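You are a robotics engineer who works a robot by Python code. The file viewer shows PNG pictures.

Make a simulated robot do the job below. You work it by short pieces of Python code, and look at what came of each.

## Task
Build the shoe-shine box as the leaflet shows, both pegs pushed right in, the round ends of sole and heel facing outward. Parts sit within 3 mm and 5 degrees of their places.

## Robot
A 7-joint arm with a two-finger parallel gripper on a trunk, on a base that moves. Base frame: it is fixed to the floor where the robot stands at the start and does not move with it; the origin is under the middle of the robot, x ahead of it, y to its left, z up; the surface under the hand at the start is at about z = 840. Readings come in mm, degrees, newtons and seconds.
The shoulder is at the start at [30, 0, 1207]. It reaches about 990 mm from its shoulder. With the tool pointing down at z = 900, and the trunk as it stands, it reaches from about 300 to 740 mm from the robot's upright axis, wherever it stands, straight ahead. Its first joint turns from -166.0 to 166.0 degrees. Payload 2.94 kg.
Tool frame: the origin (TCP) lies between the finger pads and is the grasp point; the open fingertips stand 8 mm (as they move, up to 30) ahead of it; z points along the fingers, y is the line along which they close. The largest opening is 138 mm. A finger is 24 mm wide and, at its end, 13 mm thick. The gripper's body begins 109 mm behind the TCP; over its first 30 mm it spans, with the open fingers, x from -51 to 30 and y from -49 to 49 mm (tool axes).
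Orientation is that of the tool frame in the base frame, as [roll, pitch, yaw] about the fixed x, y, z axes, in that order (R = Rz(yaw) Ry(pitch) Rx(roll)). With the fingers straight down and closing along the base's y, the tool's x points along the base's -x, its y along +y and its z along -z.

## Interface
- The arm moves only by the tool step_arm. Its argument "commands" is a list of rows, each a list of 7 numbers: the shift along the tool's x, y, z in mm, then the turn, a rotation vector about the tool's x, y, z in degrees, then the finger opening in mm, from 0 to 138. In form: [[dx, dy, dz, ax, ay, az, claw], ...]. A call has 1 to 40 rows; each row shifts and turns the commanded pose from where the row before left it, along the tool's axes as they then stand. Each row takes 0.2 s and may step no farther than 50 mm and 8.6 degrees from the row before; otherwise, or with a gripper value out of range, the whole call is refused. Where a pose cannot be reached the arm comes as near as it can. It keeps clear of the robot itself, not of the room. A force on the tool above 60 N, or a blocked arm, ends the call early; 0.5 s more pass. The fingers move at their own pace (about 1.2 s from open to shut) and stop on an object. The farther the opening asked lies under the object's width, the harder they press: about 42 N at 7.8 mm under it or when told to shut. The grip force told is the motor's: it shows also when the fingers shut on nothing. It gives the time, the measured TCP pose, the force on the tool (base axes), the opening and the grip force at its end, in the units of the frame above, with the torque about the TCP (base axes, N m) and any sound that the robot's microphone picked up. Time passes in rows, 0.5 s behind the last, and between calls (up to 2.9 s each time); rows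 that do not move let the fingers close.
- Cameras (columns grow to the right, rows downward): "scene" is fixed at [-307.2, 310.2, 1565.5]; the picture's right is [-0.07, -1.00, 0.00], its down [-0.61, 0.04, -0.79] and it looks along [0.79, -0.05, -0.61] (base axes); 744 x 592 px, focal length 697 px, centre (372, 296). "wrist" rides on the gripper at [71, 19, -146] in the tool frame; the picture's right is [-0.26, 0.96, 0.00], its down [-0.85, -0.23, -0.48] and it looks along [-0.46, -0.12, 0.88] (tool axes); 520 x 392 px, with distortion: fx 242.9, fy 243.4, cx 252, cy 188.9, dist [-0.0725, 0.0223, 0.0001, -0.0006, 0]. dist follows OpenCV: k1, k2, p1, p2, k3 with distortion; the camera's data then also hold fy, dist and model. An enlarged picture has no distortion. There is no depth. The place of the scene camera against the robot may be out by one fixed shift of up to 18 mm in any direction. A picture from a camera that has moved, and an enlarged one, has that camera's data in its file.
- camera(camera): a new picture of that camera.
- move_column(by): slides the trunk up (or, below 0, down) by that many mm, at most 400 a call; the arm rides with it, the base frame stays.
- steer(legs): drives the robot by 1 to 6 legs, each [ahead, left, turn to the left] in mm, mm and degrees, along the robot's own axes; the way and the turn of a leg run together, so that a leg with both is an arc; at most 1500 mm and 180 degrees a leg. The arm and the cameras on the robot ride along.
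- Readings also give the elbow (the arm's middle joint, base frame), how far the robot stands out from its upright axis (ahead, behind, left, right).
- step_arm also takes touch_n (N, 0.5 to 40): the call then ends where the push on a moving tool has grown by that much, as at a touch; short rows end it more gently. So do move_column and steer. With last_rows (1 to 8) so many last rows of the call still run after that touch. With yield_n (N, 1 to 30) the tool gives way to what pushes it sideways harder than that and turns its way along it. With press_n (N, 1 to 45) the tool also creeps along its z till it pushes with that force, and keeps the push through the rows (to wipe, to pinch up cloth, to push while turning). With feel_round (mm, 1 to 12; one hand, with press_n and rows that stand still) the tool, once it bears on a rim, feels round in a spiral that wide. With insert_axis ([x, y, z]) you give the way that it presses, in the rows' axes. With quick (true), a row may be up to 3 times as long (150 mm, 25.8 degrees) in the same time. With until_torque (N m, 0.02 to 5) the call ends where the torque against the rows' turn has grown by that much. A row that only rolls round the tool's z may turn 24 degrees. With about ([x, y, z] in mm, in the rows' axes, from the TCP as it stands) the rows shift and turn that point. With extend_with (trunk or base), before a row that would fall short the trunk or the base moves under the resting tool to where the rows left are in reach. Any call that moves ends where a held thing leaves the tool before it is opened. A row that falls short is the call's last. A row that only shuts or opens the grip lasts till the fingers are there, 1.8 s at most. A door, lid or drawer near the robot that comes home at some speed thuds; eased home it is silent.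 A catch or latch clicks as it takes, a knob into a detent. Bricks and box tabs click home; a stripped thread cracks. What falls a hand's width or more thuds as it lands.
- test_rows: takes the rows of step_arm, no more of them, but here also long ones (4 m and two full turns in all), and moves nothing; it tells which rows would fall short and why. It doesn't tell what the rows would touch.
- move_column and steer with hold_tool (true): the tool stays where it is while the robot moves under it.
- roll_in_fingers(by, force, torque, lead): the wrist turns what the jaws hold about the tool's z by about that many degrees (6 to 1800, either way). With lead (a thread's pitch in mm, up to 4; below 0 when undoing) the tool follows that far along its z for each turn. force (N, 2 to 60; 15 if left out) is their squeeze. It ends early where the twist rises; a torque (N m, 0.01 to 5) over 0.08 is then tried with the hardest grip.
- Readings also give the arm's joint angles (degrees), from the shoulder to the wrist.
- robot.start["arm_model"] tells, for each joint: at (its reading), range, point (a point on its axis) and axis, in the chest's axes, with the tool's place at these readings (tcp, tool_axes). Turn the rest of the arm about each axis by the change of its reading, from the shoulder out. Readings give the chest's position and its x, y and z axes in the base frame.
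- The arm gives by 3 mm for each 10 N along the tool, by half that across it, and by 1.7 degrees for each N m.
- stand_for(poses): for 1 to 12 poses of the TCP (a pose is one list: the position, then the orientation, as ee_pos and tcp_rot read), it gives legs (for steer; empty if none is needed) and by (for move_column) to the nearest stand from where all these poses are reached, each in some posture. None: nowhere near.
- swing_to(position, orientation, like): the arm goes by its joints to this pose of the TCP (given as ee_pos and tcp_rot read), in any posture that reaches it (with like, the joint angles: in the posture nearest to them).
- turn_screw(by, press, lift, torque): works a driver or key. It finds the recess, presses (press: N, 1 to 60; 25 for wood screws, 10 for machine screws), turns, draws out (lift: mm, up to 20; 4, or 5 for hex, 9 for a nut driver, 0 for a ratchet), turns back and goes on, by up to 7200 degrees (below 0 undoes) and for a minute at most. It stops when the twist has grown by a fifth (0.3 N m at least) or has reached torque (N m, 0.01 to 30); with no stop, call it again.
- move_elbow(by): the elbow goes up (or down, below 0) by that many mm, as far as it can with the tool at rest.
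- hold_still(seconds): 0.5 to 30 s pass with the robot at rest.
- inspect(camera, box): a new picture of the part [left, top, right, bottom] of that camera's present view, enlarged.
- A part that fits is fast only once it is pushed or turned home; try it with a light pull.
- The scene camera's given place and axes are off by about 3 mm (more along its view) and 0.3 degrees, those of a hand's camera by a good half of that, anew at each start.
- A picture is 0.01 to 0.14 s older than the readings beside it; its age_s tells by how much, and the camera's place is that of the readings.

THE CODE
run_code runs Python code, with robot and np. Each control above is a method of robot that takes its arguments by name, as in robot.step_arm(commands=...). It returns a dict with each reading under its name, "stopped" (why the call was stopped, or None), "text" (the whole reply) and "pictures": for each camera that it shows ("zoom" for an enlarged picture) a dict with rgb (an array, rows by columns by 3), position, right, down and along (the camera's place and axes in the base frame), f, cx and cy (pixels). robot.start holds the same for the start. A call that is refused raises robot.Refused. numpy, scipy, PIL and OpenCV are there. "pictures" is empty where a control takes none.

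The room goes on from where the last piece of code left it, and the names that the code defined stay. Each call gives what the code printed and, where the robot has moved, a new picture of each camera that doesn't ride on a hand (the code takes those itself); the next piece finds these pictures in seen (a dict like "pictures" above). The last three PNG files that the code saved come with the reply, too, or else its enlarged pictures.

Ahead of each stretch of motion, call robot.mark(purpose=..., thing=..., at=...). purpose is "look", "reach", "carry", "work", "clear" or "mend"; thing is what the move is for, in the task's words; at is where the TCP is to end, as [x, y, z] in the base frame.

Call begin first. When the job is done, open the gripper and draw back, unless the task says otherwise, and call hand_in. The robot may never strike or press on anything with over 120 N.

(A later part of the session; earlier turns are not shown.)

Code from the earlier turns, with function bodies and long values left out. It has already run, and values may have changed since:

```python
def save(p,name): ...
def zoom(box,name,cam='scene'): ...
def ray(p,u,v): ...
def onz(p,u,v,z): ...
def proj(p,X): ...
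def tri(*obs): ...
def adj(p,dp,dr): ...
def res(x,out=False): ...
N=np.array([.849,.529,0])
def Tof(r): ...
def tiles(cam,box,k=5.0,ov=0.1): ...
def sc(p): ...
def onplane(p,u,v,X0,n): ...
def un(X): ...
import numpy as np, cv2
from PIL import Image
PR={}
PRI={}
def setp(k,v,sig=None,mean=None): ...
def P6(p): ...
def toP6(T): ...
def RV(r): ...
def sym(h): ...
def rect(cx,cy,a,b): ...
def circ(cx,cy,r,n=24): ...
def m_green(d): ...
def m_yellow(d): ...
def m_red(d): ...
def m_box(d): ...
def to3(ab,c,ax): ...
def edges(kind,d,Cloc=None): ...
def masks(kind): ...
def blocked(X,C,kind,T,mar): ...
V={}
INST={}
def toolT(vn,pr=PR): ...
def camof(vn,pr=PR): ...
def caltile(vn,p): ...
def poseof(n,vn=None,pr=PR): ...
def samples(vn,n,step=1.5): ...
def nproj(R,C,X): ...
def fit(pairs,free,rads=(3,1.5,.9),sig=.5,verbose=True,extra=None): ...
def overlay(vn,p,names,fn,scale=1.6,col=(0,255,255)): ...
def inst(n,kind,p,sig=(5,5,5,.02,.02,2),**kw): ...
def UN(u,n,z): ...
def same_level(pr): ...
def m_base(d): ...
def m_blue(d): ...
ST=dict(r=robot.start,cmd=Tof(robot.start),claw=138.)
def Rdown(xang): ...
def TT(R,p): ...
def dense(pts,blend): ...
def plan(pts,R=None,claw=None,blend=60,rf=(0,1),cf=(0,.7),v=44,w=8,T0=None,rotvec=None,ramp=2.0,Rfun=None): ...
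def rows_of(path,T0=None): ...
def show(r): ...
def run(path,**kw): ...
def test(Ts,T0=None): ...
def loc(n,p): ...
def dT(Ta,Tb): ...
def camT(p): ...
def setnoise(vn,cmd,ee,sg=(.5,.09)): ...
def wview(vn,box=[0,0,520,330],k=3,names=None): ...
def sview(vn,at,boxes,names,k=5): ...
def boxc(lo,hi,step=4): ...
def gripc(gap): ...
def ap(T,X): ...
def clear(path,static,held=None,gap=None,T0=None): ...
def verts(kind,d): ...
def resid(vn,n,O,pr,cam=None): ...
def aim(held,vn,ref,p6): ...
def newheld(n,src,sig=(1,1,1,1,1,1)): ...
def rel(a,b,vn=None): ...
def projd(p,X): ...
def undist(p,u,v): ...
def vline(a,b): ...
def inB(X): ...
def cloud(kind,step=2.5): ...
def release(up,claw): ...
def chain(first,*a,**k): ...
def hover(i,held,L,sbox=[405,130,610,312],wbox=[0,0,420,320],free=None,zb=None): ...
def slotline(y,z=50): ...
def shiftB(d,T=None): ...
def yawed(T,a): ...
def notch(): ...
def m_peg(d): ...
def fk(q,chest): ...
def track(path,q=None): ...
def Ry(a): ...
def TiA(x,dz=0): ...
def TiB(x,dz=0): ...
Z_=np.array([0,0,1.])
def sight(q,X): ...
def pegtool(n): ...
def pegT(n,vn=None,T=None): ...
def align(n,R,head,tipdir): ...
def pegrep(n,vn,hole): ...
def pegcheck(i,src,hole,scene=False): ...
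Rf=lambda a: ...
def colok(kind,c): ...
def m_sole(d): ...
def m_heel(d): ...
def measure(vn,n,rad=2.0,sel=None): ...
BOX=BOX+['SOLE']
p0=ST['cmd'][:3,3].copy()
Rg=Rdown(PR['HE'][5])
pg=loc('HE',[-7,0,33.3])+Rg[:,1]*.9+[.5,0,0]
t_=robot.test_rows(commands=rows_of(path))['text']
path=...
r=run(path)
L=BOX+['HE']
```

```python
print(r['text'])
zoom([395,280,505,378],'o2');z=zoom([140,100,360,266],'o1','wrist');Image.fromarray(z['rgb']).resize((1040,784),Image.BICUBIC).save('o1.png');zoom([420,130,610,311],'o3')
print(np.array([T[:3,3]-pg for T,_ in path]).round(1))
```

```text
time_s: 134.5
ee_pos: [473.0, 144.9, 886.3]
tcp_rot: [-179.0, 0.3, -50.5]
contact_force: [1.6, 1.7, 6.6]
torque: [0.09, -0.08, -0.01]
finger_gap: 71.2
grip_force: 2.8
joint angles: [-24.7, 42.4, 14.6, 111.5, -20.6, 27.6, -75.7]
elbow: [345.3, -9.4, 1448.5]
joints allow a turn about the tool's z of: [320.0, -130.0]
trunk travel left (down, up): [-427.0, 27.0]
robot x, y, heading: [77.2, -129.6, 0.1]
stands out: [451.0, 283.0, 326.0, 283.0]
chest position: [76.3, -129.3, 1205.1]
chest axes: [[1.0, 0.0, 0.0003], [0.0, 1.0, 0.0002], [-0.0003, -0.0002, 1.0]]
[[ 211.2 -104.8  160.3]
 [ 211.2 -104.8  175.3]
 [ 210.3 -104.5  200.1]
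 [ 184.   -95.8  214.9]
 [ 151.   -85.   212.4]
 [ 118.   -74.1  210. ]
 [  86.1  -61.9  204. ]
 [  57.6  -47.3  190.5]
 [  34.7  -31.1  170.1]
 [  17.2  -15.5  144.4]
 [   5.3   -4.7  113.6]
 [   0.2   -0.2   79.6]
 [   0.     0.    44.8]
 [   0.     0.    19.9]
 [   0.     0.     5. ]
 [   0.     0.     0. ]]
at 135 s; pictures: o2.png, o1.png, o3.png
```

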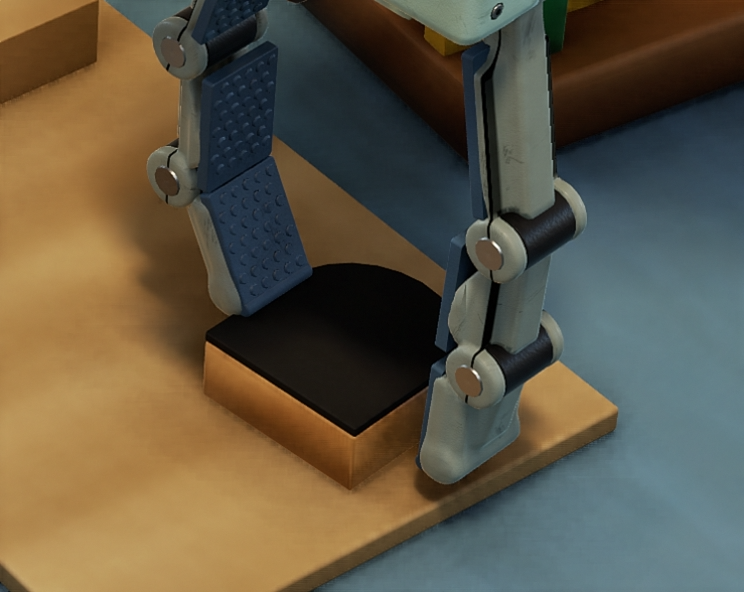

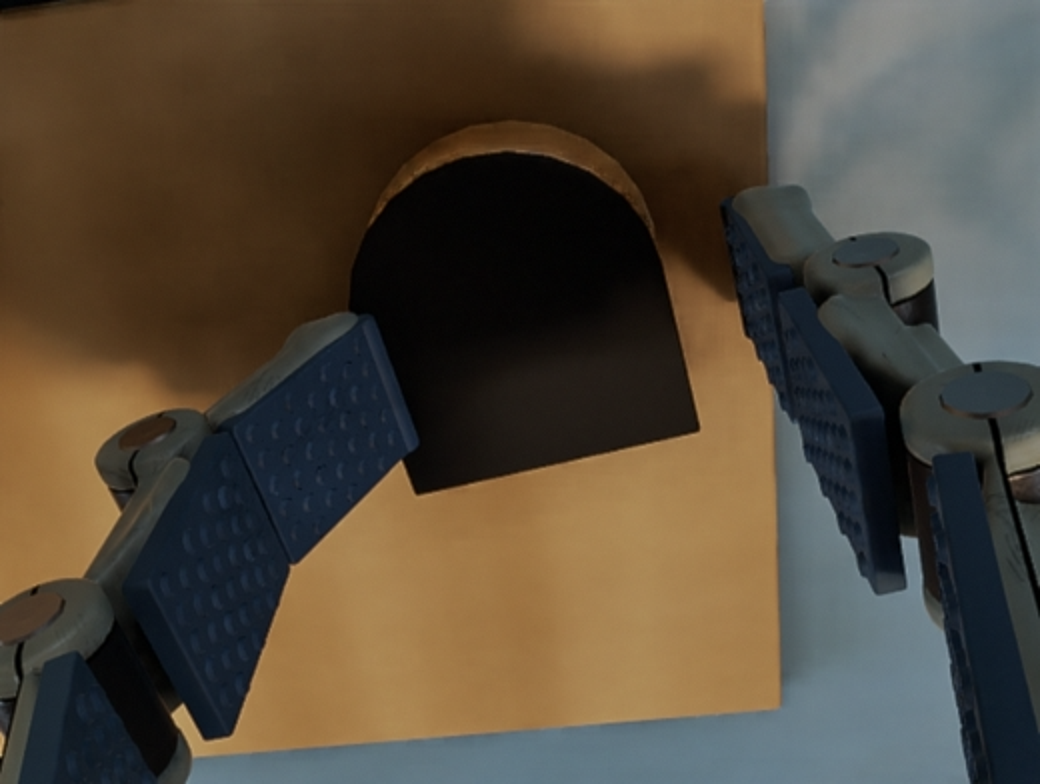

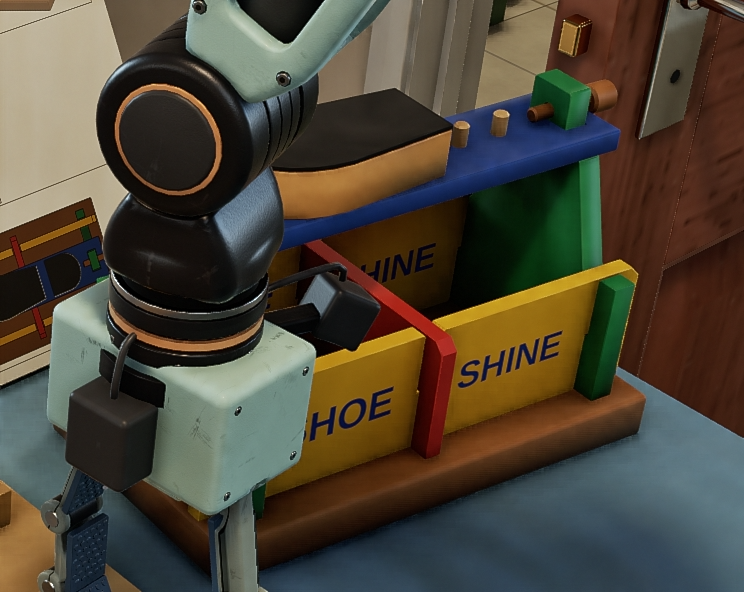

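```python
p0=ST['cmd'][:3,3].copy()
robot.mark(purpose='mend',thing='heel',at=(p0+Z_*22).round(1).tolist())
r=run(plan([p0+Z_*22],v=10))
wview('w44',[0,0,340,260],4,L);sview('s44','w44',[[400,295,500,375],[410,140,610,312]],L,6)
OB=fit([('w44',n) for n in ['B','YN','GA','YF']],['n_w44'],rads=(3,2,1.2,.9))
INST['HE2']=dict(INST['HE']);p=PR['HE'].copy();p[:3]+=N*3;setp('HE2',p,(8,8,.15,.001,.001,8));V['w44']['inst']=V['s44']['inst']=BOX+['HE2']
OB=fit([('w44','HE2'),('s44','HE2')],['HE2'],rads=(7,5,3,2,1.2,.9));print(PR['HE'])
print('actual-cmd',dT(toolT('w44'),ST['cmd']),'HE in tool',toP6(np.linalg.inv(toolT('w44'))@poseof('HE2')))
overlay('w44',V['w44']['full'],BOX+['HE2'],'o1.png',2);overlay('s44',zoom([395,280,505,368],'o2'),['HE2'],'o2.png');None
```

```text
{'stopped': None, 'time_s': 135.7, 'ee_pos': [470.1, 144.2, 903.5], 'tcp_rot': [179.9, 0.4, -50.4], 'contact_force': [-0.7, -0.2, 1.3], 'torque': [0.02, 0.01, -0.03], 'finger_gap': 69.7, 'grip_force': 0.1, 'joint angles': [-24.9, 40.0, 14.4, 111.4, -17.4, 30.7, -78.4], "joints allow a turn about the tool's z of": [320.0, -130.0], 'trunk travel left (down, up)': [-427.0, 27.0], 'robot x, y, heading': [77.2, -129.6, 0.1], 'chest position': [76.6, -129.1, 1205.3]}
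  off aim [-1.24  1.23 -0.08] [ 0.24  0.33 -0.03]
w44/B:1,0.14 w44/YN:124,0.10 w44/GA:22,0.03
n_w44 [ 1.25 -1.8   0.7  -0.13 -0.09  0.03] +- [0.27 0.2  0.42 0.08 0.09 0.08]
w44/HE2:120,0.10 s44/HE2:156,0.09
HE2 [476.4  143.37 847.71   0.    -0.   -50.31] +- [0.07 0.06 0.07 0.   0.   0.2 ]
[476.   138.15 848.28   0.    -0.   -50.37]
actual-cmd [-0.1  -0.35 -0.06  0.18  0.21 -0.15] HE in tool [   2.97   -4.49   55.79 -179.96    0.27   -0.2 ]
at 136 s; pictures: scene, w.png, o1.png, o2.png
```

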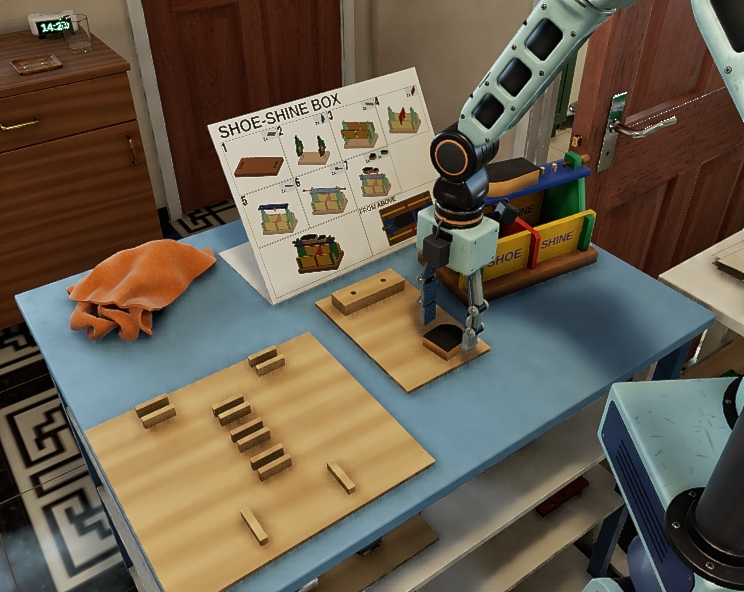

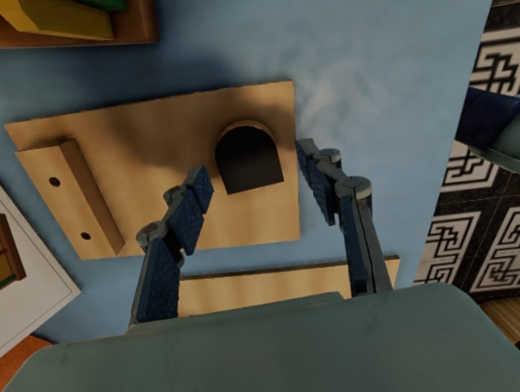

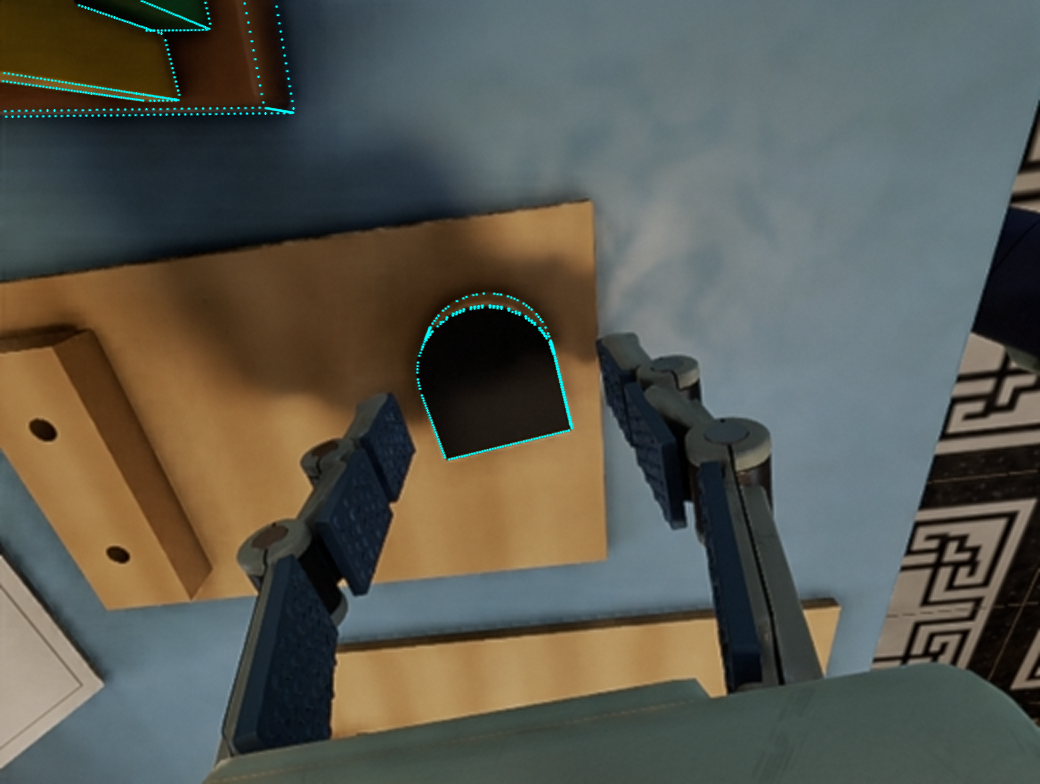

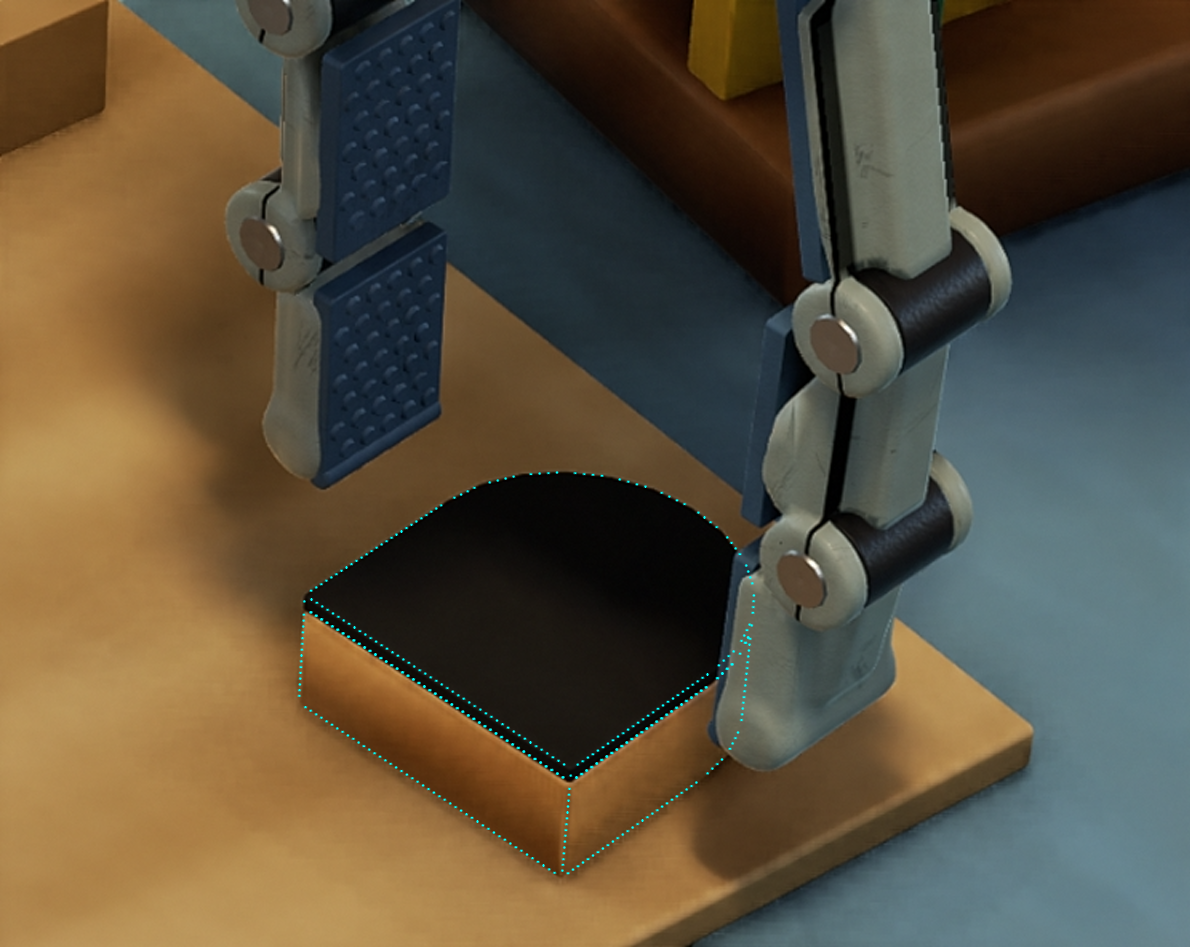

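```python
T0_=ST['cmd'].copy();path=[(T0_@P6([-4*a,-3.6*a,h,0,0,0]),70.) for a,h in[(.6,1.5),(1,4),(1,8.5),(1,13.5),(1,18),(1,21),(1,22.3)]]
robot.mark(purpose='reach',thing='heel',at=path[-1][0][:3,3].round(1).tolist())
r=run(path,touch_n=5);assert not r['stopped']
T=ST['cmd'].copy();r=run([(T,0.),(T,0.)])
inst('HH','heel',[7,-.9,33.5,180,.2,0],(2,2,2,.5,.5,1),parent='tool')
L=BOX+['HH']
wview('w45',[0,0,340,260],4,L);sview('s45','w45',[[400,295,500,375]],L,6)
OB=fit([('w45',n) for n in ['HH','B','YN','GA']]+[('s45','HH')],['n_w45','HH'],rads=(3,2,1.2,.9))
TH=poseof('TOP')@P6([62.2,0,0,0,0,0])@np.linalg.inv(P6(PR['HH']));p0=ST['cmd'][:3,3].copy()
path=plan([p0+Z_*130,loc('B',[-100,-130,208]),loc('B',[45,-70,222]),TH[:3,3]+Z_*52,TH[:3,3]+Z_*36],TH[:3,:3],blend=[90,80,60,14],rf=(.1,.8),ramp=4,v=38)
path+=[(TT(TH[:3,:3],TH[:3,3]+Z_*h),0.) for h in(31,25,20,17.5,16.5)]
clear(path,BOX+['DOOR','HAN','BLK'],'HH',50);print(robot.test_rows(commands=rows_of(path))['text'],track(path)[-1])
print(np.array([inB(T[:3,3]) for T,_ in path])[-11:])
```

```text
{'stopped': None, 'time_s': 137.4, 'ee_pos': [471.3, 148.5, 882.1], 'tcp_rot': [179.9, 0.4, -50.4], 'contact_force': [-0.3, 0.2, 0.0], 'torque': [0.0, 0.0, 0.0], 'finger_gap': 69.7, 'grip_force': 0.2, 'joint angles': [-26.2, 43.2, 13.3, 110.3, -18.4, 28.6, -77.2], "joints allow a turn about the tool's z of": [320.0, -130.0], 'trunk travel left (down, up)': [-427.0, 27.0], 'robot x, y, heading': [77.2, -129.6, 0.1], 'chest position': [76.9, -127.9, 1206.7]}
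  off aim [-0.26  0.15  0.82] [ 0.24  0.33 -0.03]
{'stopped': None, 'time_s': 138.6, 'ee_pos': [471.0, 148.5, 882.3], 'tcp_rot': [-180.0, 0.4, -50.4], 'contact_force': [0.7, -0.3, 0.3], 'mean force': [-0.15, 0.06, 0.2], 'torque': [-0.02, 0.01, -0.01], 'finger_gap': 50.2, 'grip_force': 41.1, 'joint angles': [-26.3, 43.1, 13.3, 110.5, -18.4, 28.5, -77.1], "joints allow a turn about the tool's z of": [320.0, -130.0], 'trunk travel left (down, up)': [-427.0, 27.0], 'robot x, y, heading': [77.2, -129.6, 0.1], 'chest position': [76.8, -127.9, 1206.7]}
  off aim [-0.56  0.15  1.02] [ 0.31  0.26 -0.03]
w45/HH:114,0.06 w45/YN:79,0.12 s45/HH:139,0.03
n_w45 [ 0.23 -0.84  0.67  0.01 -0.06  0.04] +- [0.26 0.11 0.37 0.08 0.08 0.06]
HH [  6.6   -1.    33.71 180.09   0.39  -0.27] +- [0.13 0.1  0.22 0.24 0.25 0.2 ]
clear 14/99 29/99 52/99 85/99 99/99 99/99 99/99 99/99 99/99 47/58 38/47 30/37 26/25 31/25 33/26 27/18 24/16 23/14 22/14 22/9 21/6 20/5
every row is in reach [  -0.79   47.41   11.43   65.61   -8.73   68.07 -102.73]
[[  8.1 -84.2 218.4]
 [ 37.7 -61.7 221.3]
 [ 50.9 -32.2 222.4]
 [ 54.4  -9.1 221.9]
 [ 55.7  -1.2 211.5]
 [ 55.7  -1.  206.8]
 [ 55.7  -1.  201.8]
 [ 55.7  -1.  195.8]
 [ 55.7  -1.  190.8]
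 [ 55.7  -1.  188.3]
 [ 55.7  -1.  187.3]]
at 139 s; pictures: scene, w.png
```

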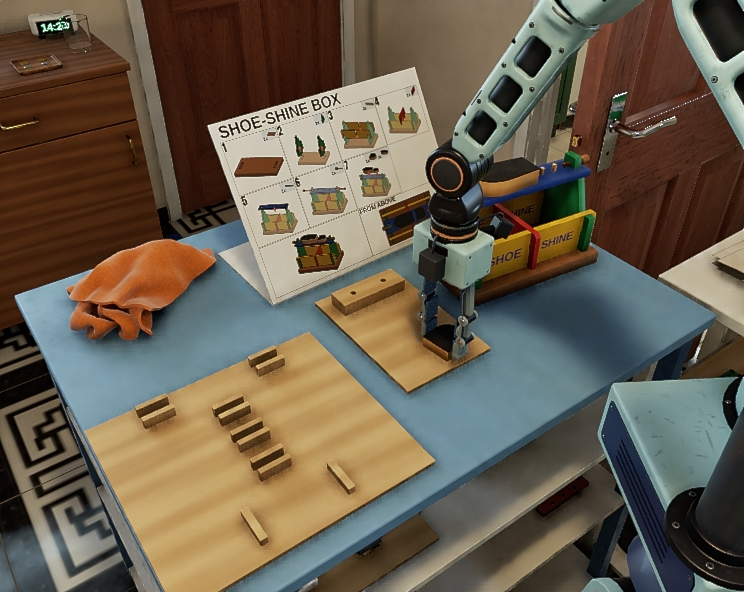

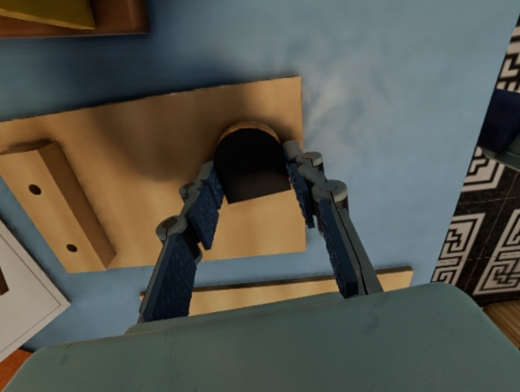

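```python
path=plan([p0+Z_*130,loc('B',[-100,-135,210]),loc('B',[45,-75,225]),TH[:3,3]+Z_*54,TH[:3,3]+Z_*36],TH[:3,:3],blend=[90,80,60,16],rf=(.1,.8),ramp=4,v=33)
path+=[(TT(TH[:3,:3],TH[:3,3]+Z_*h),0.) for h in(31,25,20,17.5,16.5)]
robot.mark(purpose='carry',thing='heel',at=TH[:3,3].round(1).tolist())
r=run(path)
newheld('H46','HH',(.5,.5,.5,.7,1,.7));hover(46,'H46',BOX,wbox=[60,0,420,310],free=['TOP','GA','GB','YN','YF','R','SOLE'],zb=[470,125,600,228]);print('in TOP',rel('TOP','H46','w46'))
```

```text
{'stopped': None, 'time_s': 143.6, 'ee_pos': [722.5, -50.9, 1052.7], 'tcp_rot': [179.7, 0.5, -65.4], 'contact_force': [0.0, 0.3, 0.1], 'torque': [-0.04, -0.02, 0.0], 'finger_gap': 50.2, 'grip_force': 41.3, 'joint angles': [0.0, 47.8, 13.2, 65.0, -9.9, 68.7, -102.1], "joints allow a turn about the tool's z of": [300.0, -80.0], 'trunk travel left (down, up)': [-427.0, 27.0], 'robot x, y, heading': [77.2, -129.6, 0.1], 'chest position': [76.9, -127.9, 1206.7]}
  off aim [-0.79  0.19 -0.01] [ 0.08  0.16 -0.03]
w46/H46:115,0.14 w46/B:97,0.04 w46/GA:170,0.21 w46/GB:230,0.14 w46/YF:156,0.05 w46/YN:118,0.07 w46/R:26,0.06 w46/TOP:152,0.06 w46/PB:98,0.21 w46/SOLE:185,0.07 s46/H46:120,0.07 s46/B:39,0.04 s46/GA:403,0.13 s46/GB:303,0.13 s46/YF:177,0.13 s46/YN:416,0.12 s46/R:222,0.09 s46/TOP:191,0.04 s46/PA:108,0.07 s46/PB:59,0.10 s46/SOLE:253,0.04
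H46 [  6.57  -0.99  33.83 180.08   0.35  -0.21] +- [0.11 0.09 0.13 0.2  0.25 0.24]
n_w46 [-0.95 -1.83  0.96 -0.   -0.15  0.1 ] +- [0.11 0.07 0.12 0.03 0.04 0.03]
TOP [ -0.39  -0.36 137.16  -0.12  -0.02  -0.06] +- [0.08 0.09 0.08 0.14 0.03 0.04]
GA [-115.24    0.04    0.36    0.01   -0.07   89.97] +- [0.11 0.12 0.09 0.05 0.06 0.06]
GB [114.65   0.38   0.43  -0.07  -0.17  90.13] +- [0.1  0.12 0.1  0.06 0.08 0.06]
YN [ -0.2  -51.46   0.44   0.23   0.     0.05] +- [0.1  0.11 0.07 0.08 0.04 0.03]
YF [-0.28 52.57  0.51  0.17  0.02  0.06] +- [0.1  0.19 0.18 0.16 0.07 0.04]
R [ 0.81  1.08  0.15 -0.47  0.05 89.93] +- [0.21 0.16 0.19 0.18 0.08 0.1 ]
SOLE [-33.88  -0.43 137.78   0.28   0.01  -0.04] +- [0.11 0.11 0.08 0.12 0.07 0.09]
actual-cmd [-0.79 -0.2   0.25  0.11  0.09  0.06]
held in B [ 61.82  -0.98 153.65  -0.13   0.15  -0.04]
in TOP [62.22 -0.58 16.46 -0.01  0.18  0.02]
at 144 s; pictures: scene, w.png, o1.png, o2.png
```

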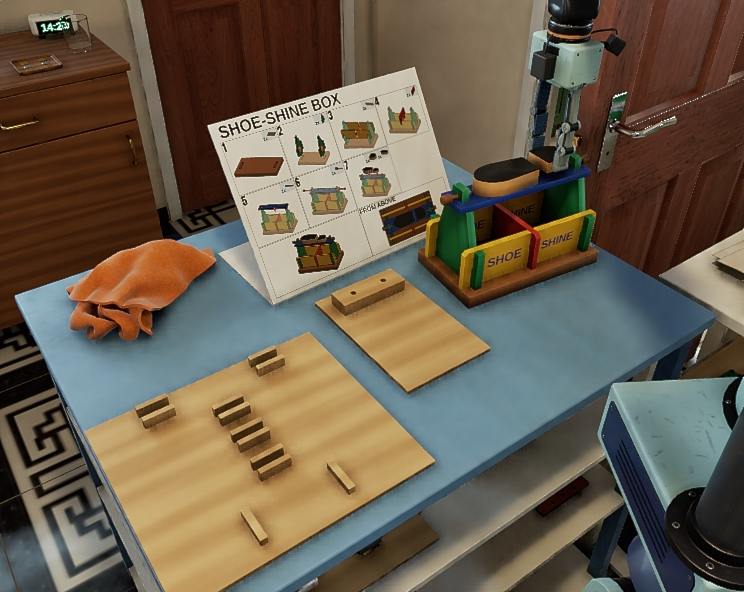

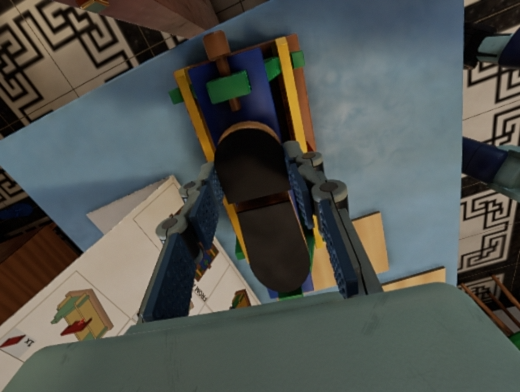

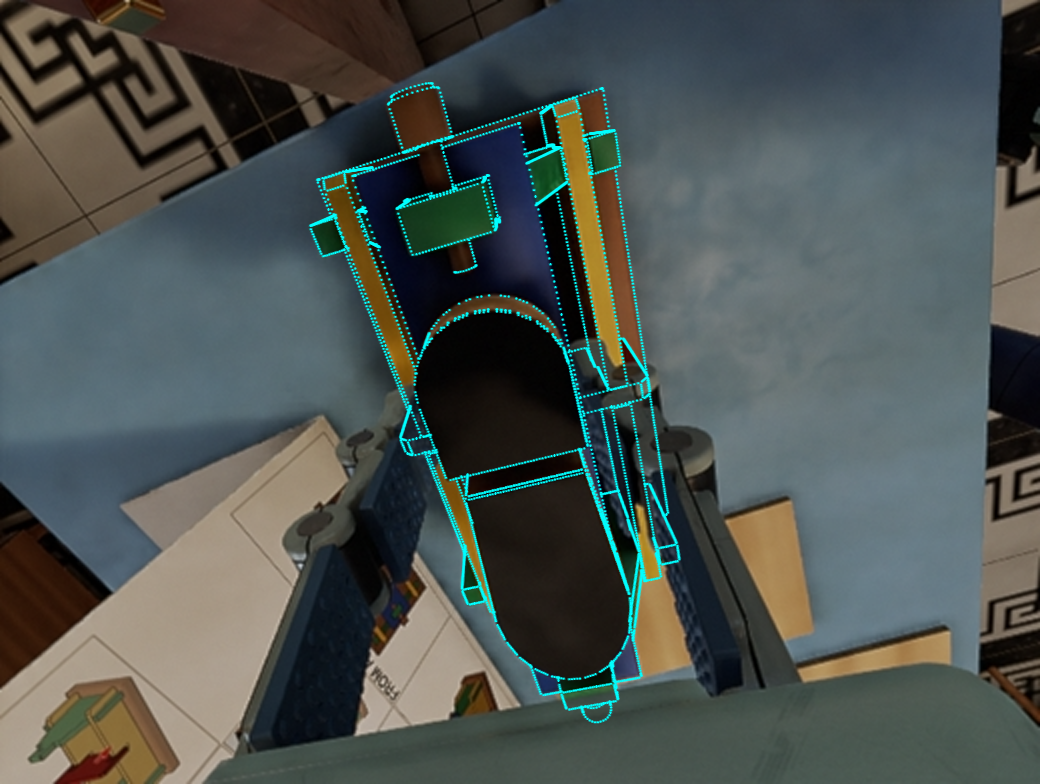

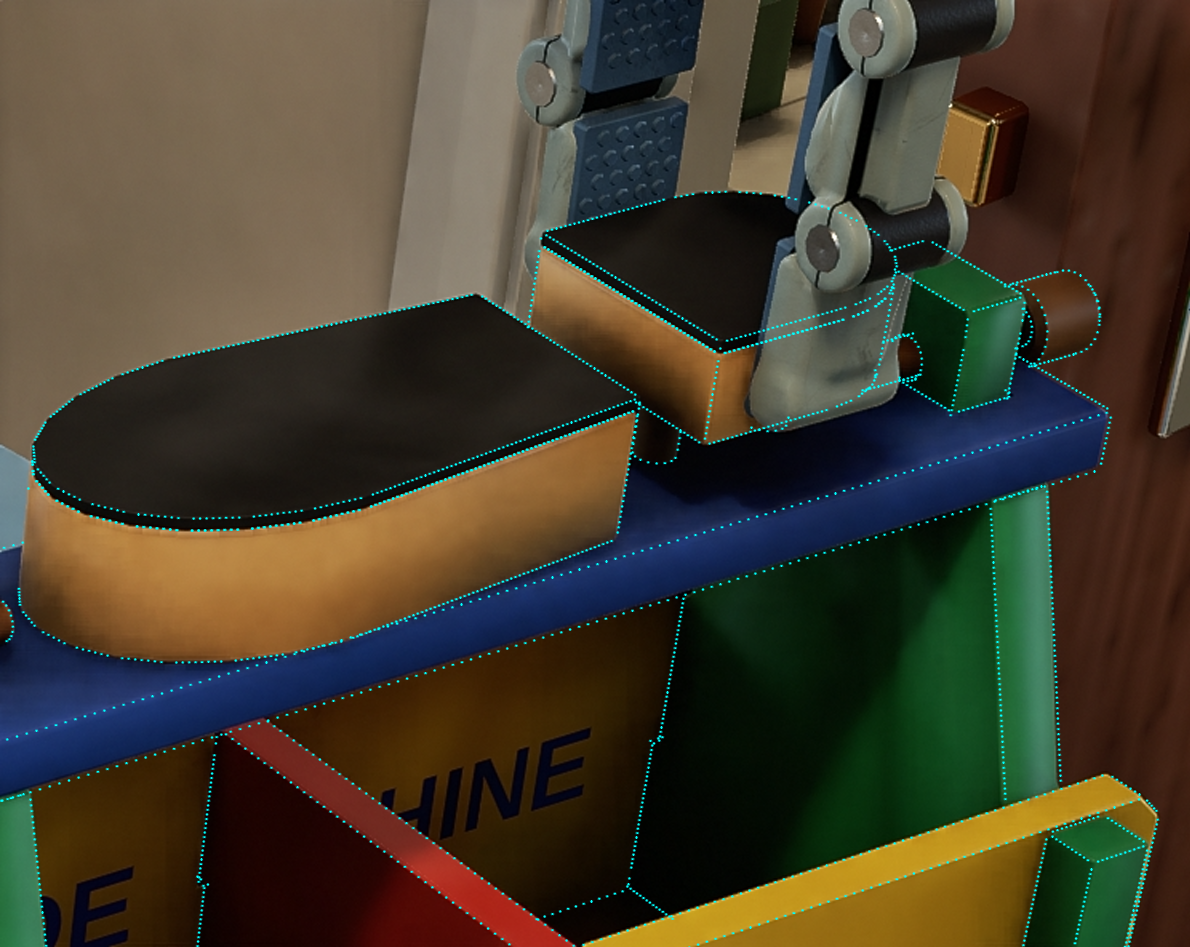

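```python
r=run([(shiftB([0,.55,h-16.5]),0.) for h in(14.8,13,11.5,10,8.5,6.5,4,1.8,0,-1.3,-2.3)],touch_n=8)
newheld('H47','H46',(.5,.5,.5,.7,1,.7));hover(47,'H47',BOX,wbox=[60,0,420,310],free=['TOP','GA','GB','YN','YF','R','SOLE'],zb=[470,125,600,228]);print('in TOP',rel('TOP','H47','w47'))
```

```text
{'stopped': None, 'time_s': 146.1, 'ee_pos': [722.5, -51.1, 1037.7], 'tcp_rot': [-179.9, 0.5, -65.2], 'contact_force': [-1.4, 0.9, 5.8], 'torque': [-0.04, -0.08, -0.03], 'finger_gap': 50.2, 'grip_force': 41.4, 'joint angles': [0.0, 48.6, 13.0, 66.4, -10.2, 66.3, -101.8], "joints allow a turn about the tool's z of": [300.0, -80.0], 'trunk travel left (down, up)': [-427.0, 27.0], 'robot x, y, heading': [77.2, -129.6, 0.1], 'chest position': [76.2, -129.6, 1206.2]}
  off aim [-1.29 -0.24  3.79] [ 0.24 -0.2   0.16]
w47/H47:116,0.08 w47/B:132,0.05 w47/GA:117,0.22 w47/GB:223,0.17 w47/YF:129,0.08 w47/YN:134,0.08 w47/R:17,0.08 w47/TOP:119,0.04 w47/PB:112,0.35 w47/SOLE:194,0.06 s47/H47:107,0.06 s47/B:42,0.04 s47/GA:407,0.14 s47/GB:296,0.16 s47/YF:178,0.12 s47/YN:417,0.11 s47/R:222,0.09 s47/TOP:178,0.06 s47/PA:105,0.09 s47/PB:57,0.09 s47/SOLE:253,0.05
H47 [  6.51  -1.02  33.75 180.23   0.09  -0.15] +- [0.12 0.1  0.13 0.2  0.26 0.23]
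n_w47 [-1.29 -1.29  0.34 -0.05 -0.07  0.01] +- [0.1  0.07 0.11 0.03 0.03 0.02]
TOP [ -0.27  -0.4  137.13  -0.1   -0.    -0.1 ] +- [0.09 0.09 0.09 0.15 0.03 0.04]
GA [-115.21    0.08    0.29    0.05   -0.08   89.97] +- [0.11 0.12 0.09 0.06 0.07 0.06]
GB [114.68   0.2    0.34   0.    -0.13  90.08] +- [0.1  0.12 0.1  0.06 0.08 0.06]
YN [ -0.19 -51.45   0.43   0.23   0.01   0.05] +- [0.1  0.11 0.07 0.08 0.04 0.03]
YF [-0.31 52.54  0.49  0.18  0.03  0.06] +- [0.12 0.2  0.18 0.17 0.08 0.04]
R [ 0.76  1.03  0.19 -0.46  0.05 89.93] +- [0.22 0.18 0.19 0.18 0.08 0.1 ]
SOLE [-33.67  -0.47 137.75   0.24  -0.01  -0.1 ] +- [0.11 0.11 0.07 0.11 0.07 0.09]
actual-cmd [-1.63 -0.13  2.93  0.06 -0.24  0.07]
held in B [ 61.45  -0.96 137.64   0.29   0.23  -0.09]
in TOP [61.71 -0.45  0.5   0.4   0.24  0.01]
at 146 s; pictures: scene, w.png, o1.png, o2.png
```

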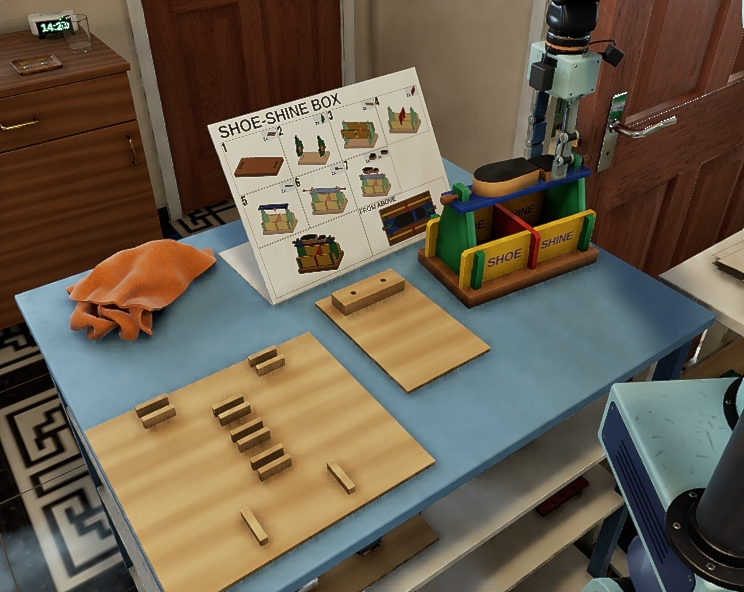

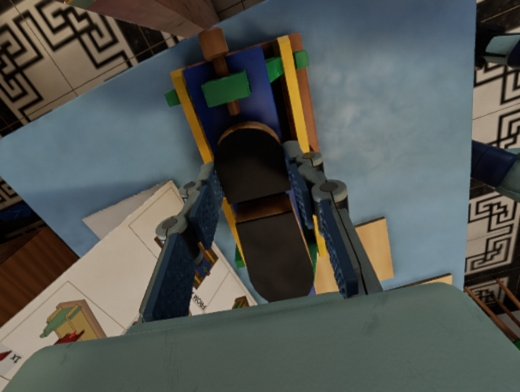

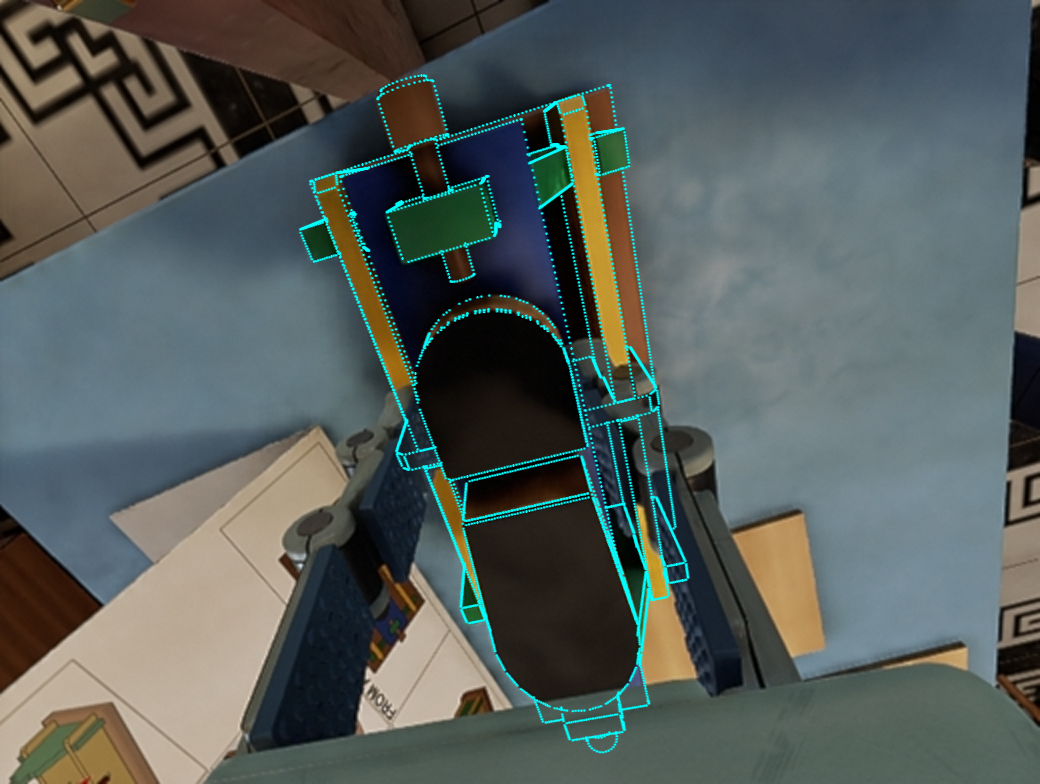

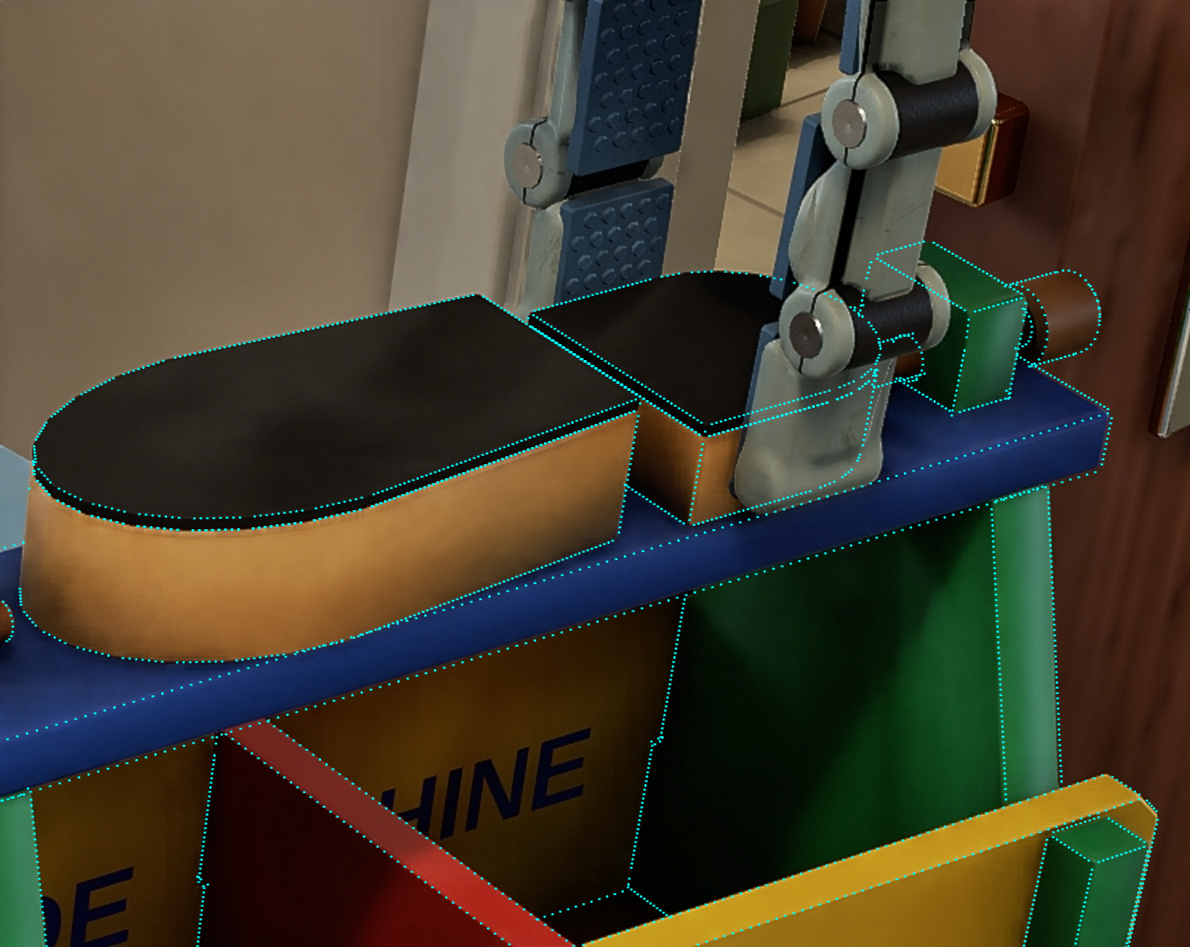

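```python
inst('HEEL','heel',rel('B','H47','w47'),(.7,.7,.7,.7,.7,.7),parent='B');BOX=BOX+['HEEL']
p0=ST['cmd'][:3,3].copy();pe=loc('B',[45,-110,300])
robot.mark(purpose='clear',thing='heel',at=pe.round(1).tolist())
r=run(release([0,0,2.5],76))
r=run(plan([p0+Z_*110,pe],blend=[55],v=32,ramp=3))
wview('w48',[40,20,400,320],4,BOX);sview('s48','w48',[[405,130,610,312]],BOX,6)
OB=fit([('w48',n) for n in BOX],['n_w48'],rads=(3,2,1.2),verbose=False)
for n in BOX[1:]:
    s_=np.array([2,2,2,2,2,2.]);s_[PRI[n][1]<.01]=.001;setp(n,PR[n].copy(),s_)
OB=fit([(v,n) for v in('w48','s48') for n in BOX],['n_w48']+BOX,rads=(2,1.2,.9))
zoom([410,140,620,307],'o2');z=zoom([60,70,360,296],'o1','wrist');Image.fromarray(z['rgb']).resize((1040,784),Image.BICUBIC).save('o1.png');zoom([425,165,505,229],'o3');None
```

```text
{'stopped': None, 'time_s': 147.0, 'ee_pos': [723.5, -51.0, 1035.3], 'tcp_rot': [179.5, 0.5, -65.2], 'contact_force': [-0.1, -0.4, 0.0], 'torque': [0.0, 0.0, 0.01], 'finger_gap': 76.1, 'grip_force': 0.1, 'joint angles': [0.0, 48.8, 13.1, 66.0, -10.1, 66.9, -101.9], "joints allow a turn about the tool's z of": [300.0, -80.0], 'trunk travel left (down, up)': [-427.0, 27.0], 'robot x, y, heading': [77.2, -129.6, 0.1], 'chest position': [76.0, -128.4, 1206.4]}
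  off aim [-0.29 -0.14 -1.11] [-0.01  0.35  0.17]
{'stopped': None, 'time_s': 149.5, 'ee_pos': [620.4, -86.8, 1165.7], 'tcp_rot': [179.5, 0.5, -65.2], 'contact_force': [0.5, -0.3, -0.8], 'torque': [-0.02, -0.01, -0.03], 'finger_gap': 76.1, 'grip_force': 0.0, 'joint angles': [6.8, 24.4, 15.4, 85.7, -6.1, 71.3, -105.4], "joints allow a turn about the tool's z of": [320.0, -70.0], 'trunk travel left (down, up)': [-427.0, 27.0], 'robot x, y, heading': [77.2, -129.6, 0.1], 'chest position': [76.1, -128.4, 1206.5]}
  off aim [0.43 0.55 0.28] [-0.01  0.35  0.17]
w48/B:102,0.14 w48/GA:307,0.15 w48/GB:203,0.18 w48/YN:325,0.06 w48/R:192,0.12 w48/TOP:231,0.07 w48/PA:65,0.07 w48/PB:103,0.24 w48/SOLE:224,0.11 w48/HEEL:139,0.09 s48/B:50,0.02 s48/GA:404,0.13 s48/GB:329,0.16 s48/YF:174,0.10 s48/YN:417,0.13 s48/R:222,0.09 s48/TOP:177,0.05 s48/PA:106,0.07 s48/PB:65,0.07 s48/SOLE:253,0.05 s48/HEEL:143,0.04
n_w48 [-0.15 -1.15  0.96  0.04 -0.12  0.11] +- [0.27 0.17 0.17 0.04 0.04 0.03]
B [700.86  -0.2  865.41  -0.    -0.01 -64.99] +- [0.19 0.11 0.01 0.   0.   0.07]
GA [-115.16    0.17    0.27    0.01   -0.02   89.89] +- [0.13 0.12 0.13 0.05 0.05 0.09]
GB [114.72  -0.1    0.12   0.02  -0.05  89.89] +- [0.15 0.28 0.13 0.07 0.08 0.09]
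YF [-0.56 52.22  0.68  0.24  0.07  0.05] +- [0.93 1.11 1.05 0.26 0.17 0.13]
YN [ -0.35 -51.66   0.43   0.13   0.04   0.  ] +- [0.13 0.14 0.13 0.06 0.04 0.07]
R [ 0.28  0.53  0.47 -0.41  0.05 89.91] +- [0.16 0.15 0.14 0.12 0.1  0.1 ]
TOP [ -0.32  -0.45 137.05  -0.17   0.    -0.14] +- [0.12 0.17 0.13 0.19 0.04 0.08]
PA [-142.23   -0.35  140.83   -0.    -91.81   -0.41] +- [0.14 0.18 0.14 0.   0.44 0.33]
PB [142.29   0.46 141.05  -0.    90.48   0.5 ] +- [0.15 0.32 0.21 0.   0.69 0.47]
SOLE [-33.84  -0.6  137.78   0.24  -0.03  -0.23] +- [0.15 0.17 0.12 0.11 0.08 0.12]
HEEL [ 61.64  -1.16 137.66   0.13  -0.13  -0.45] +- [0.16 0.23 0.13 0.16 0.21 0.24]
at 149 s; pictures: scene, o2.png, o1.png, o3.png
```

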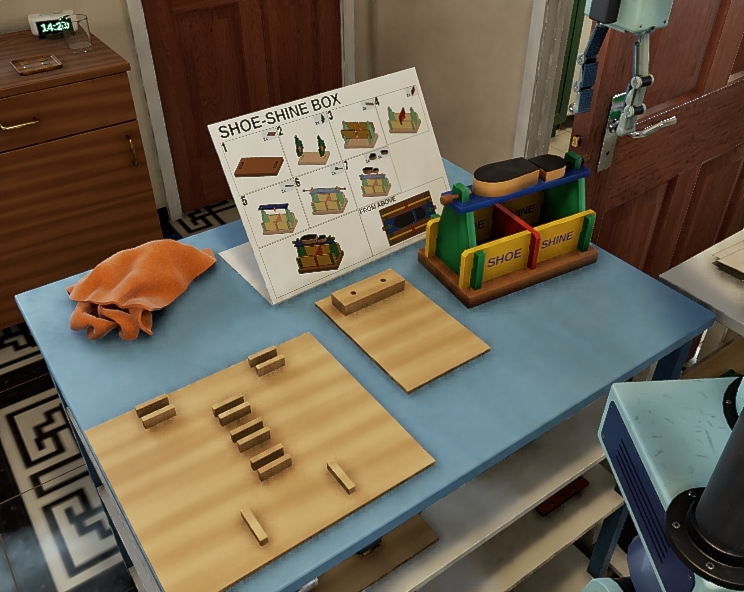

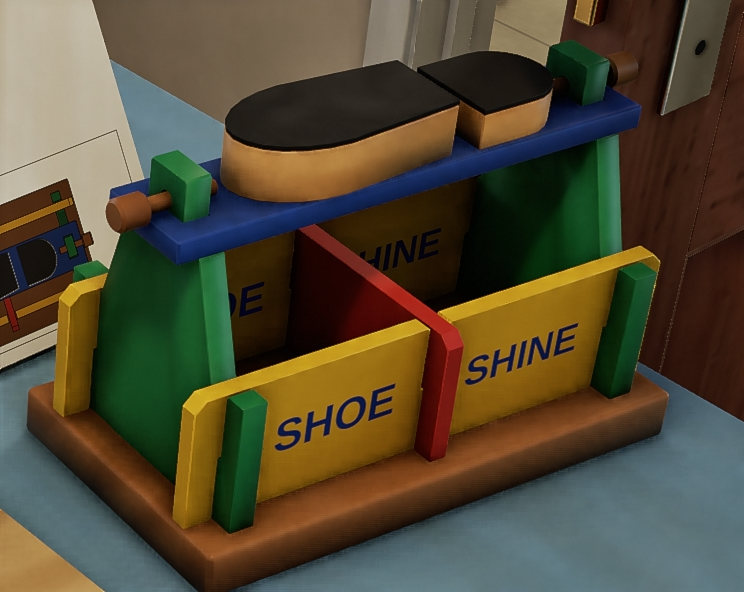

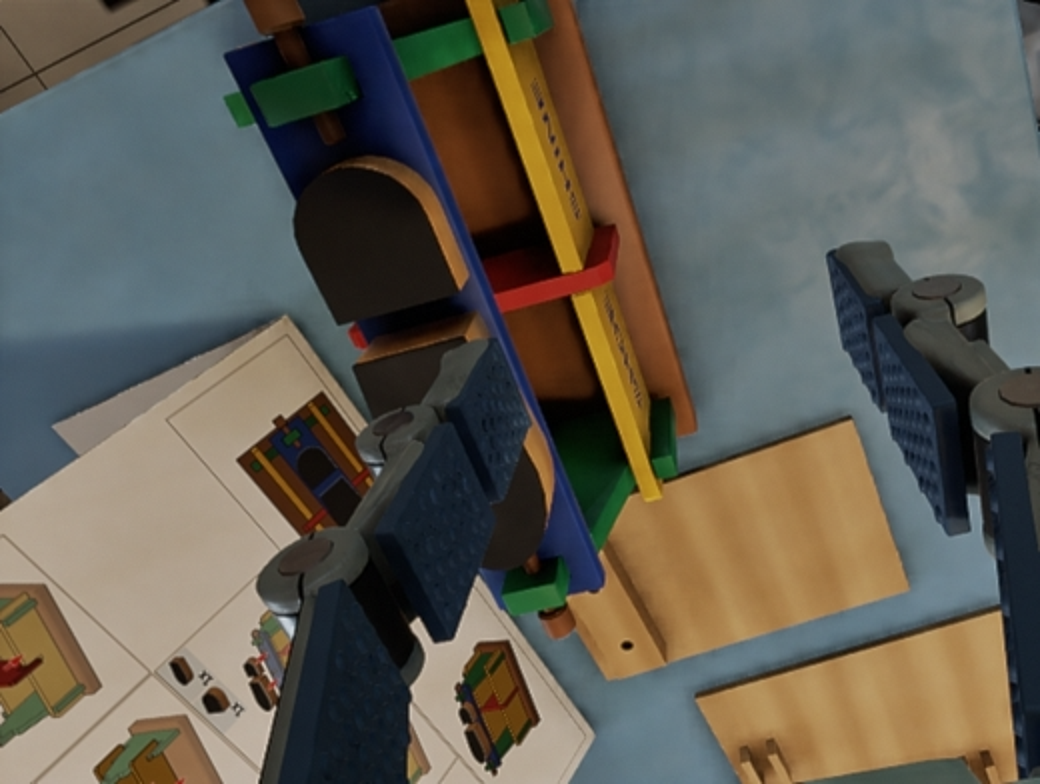

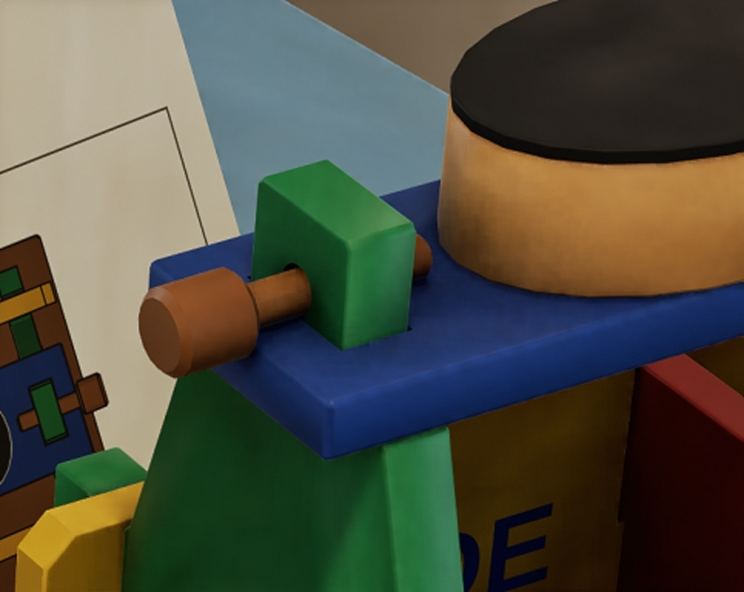

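Request:
hand_in()

```text
Handed in.
```

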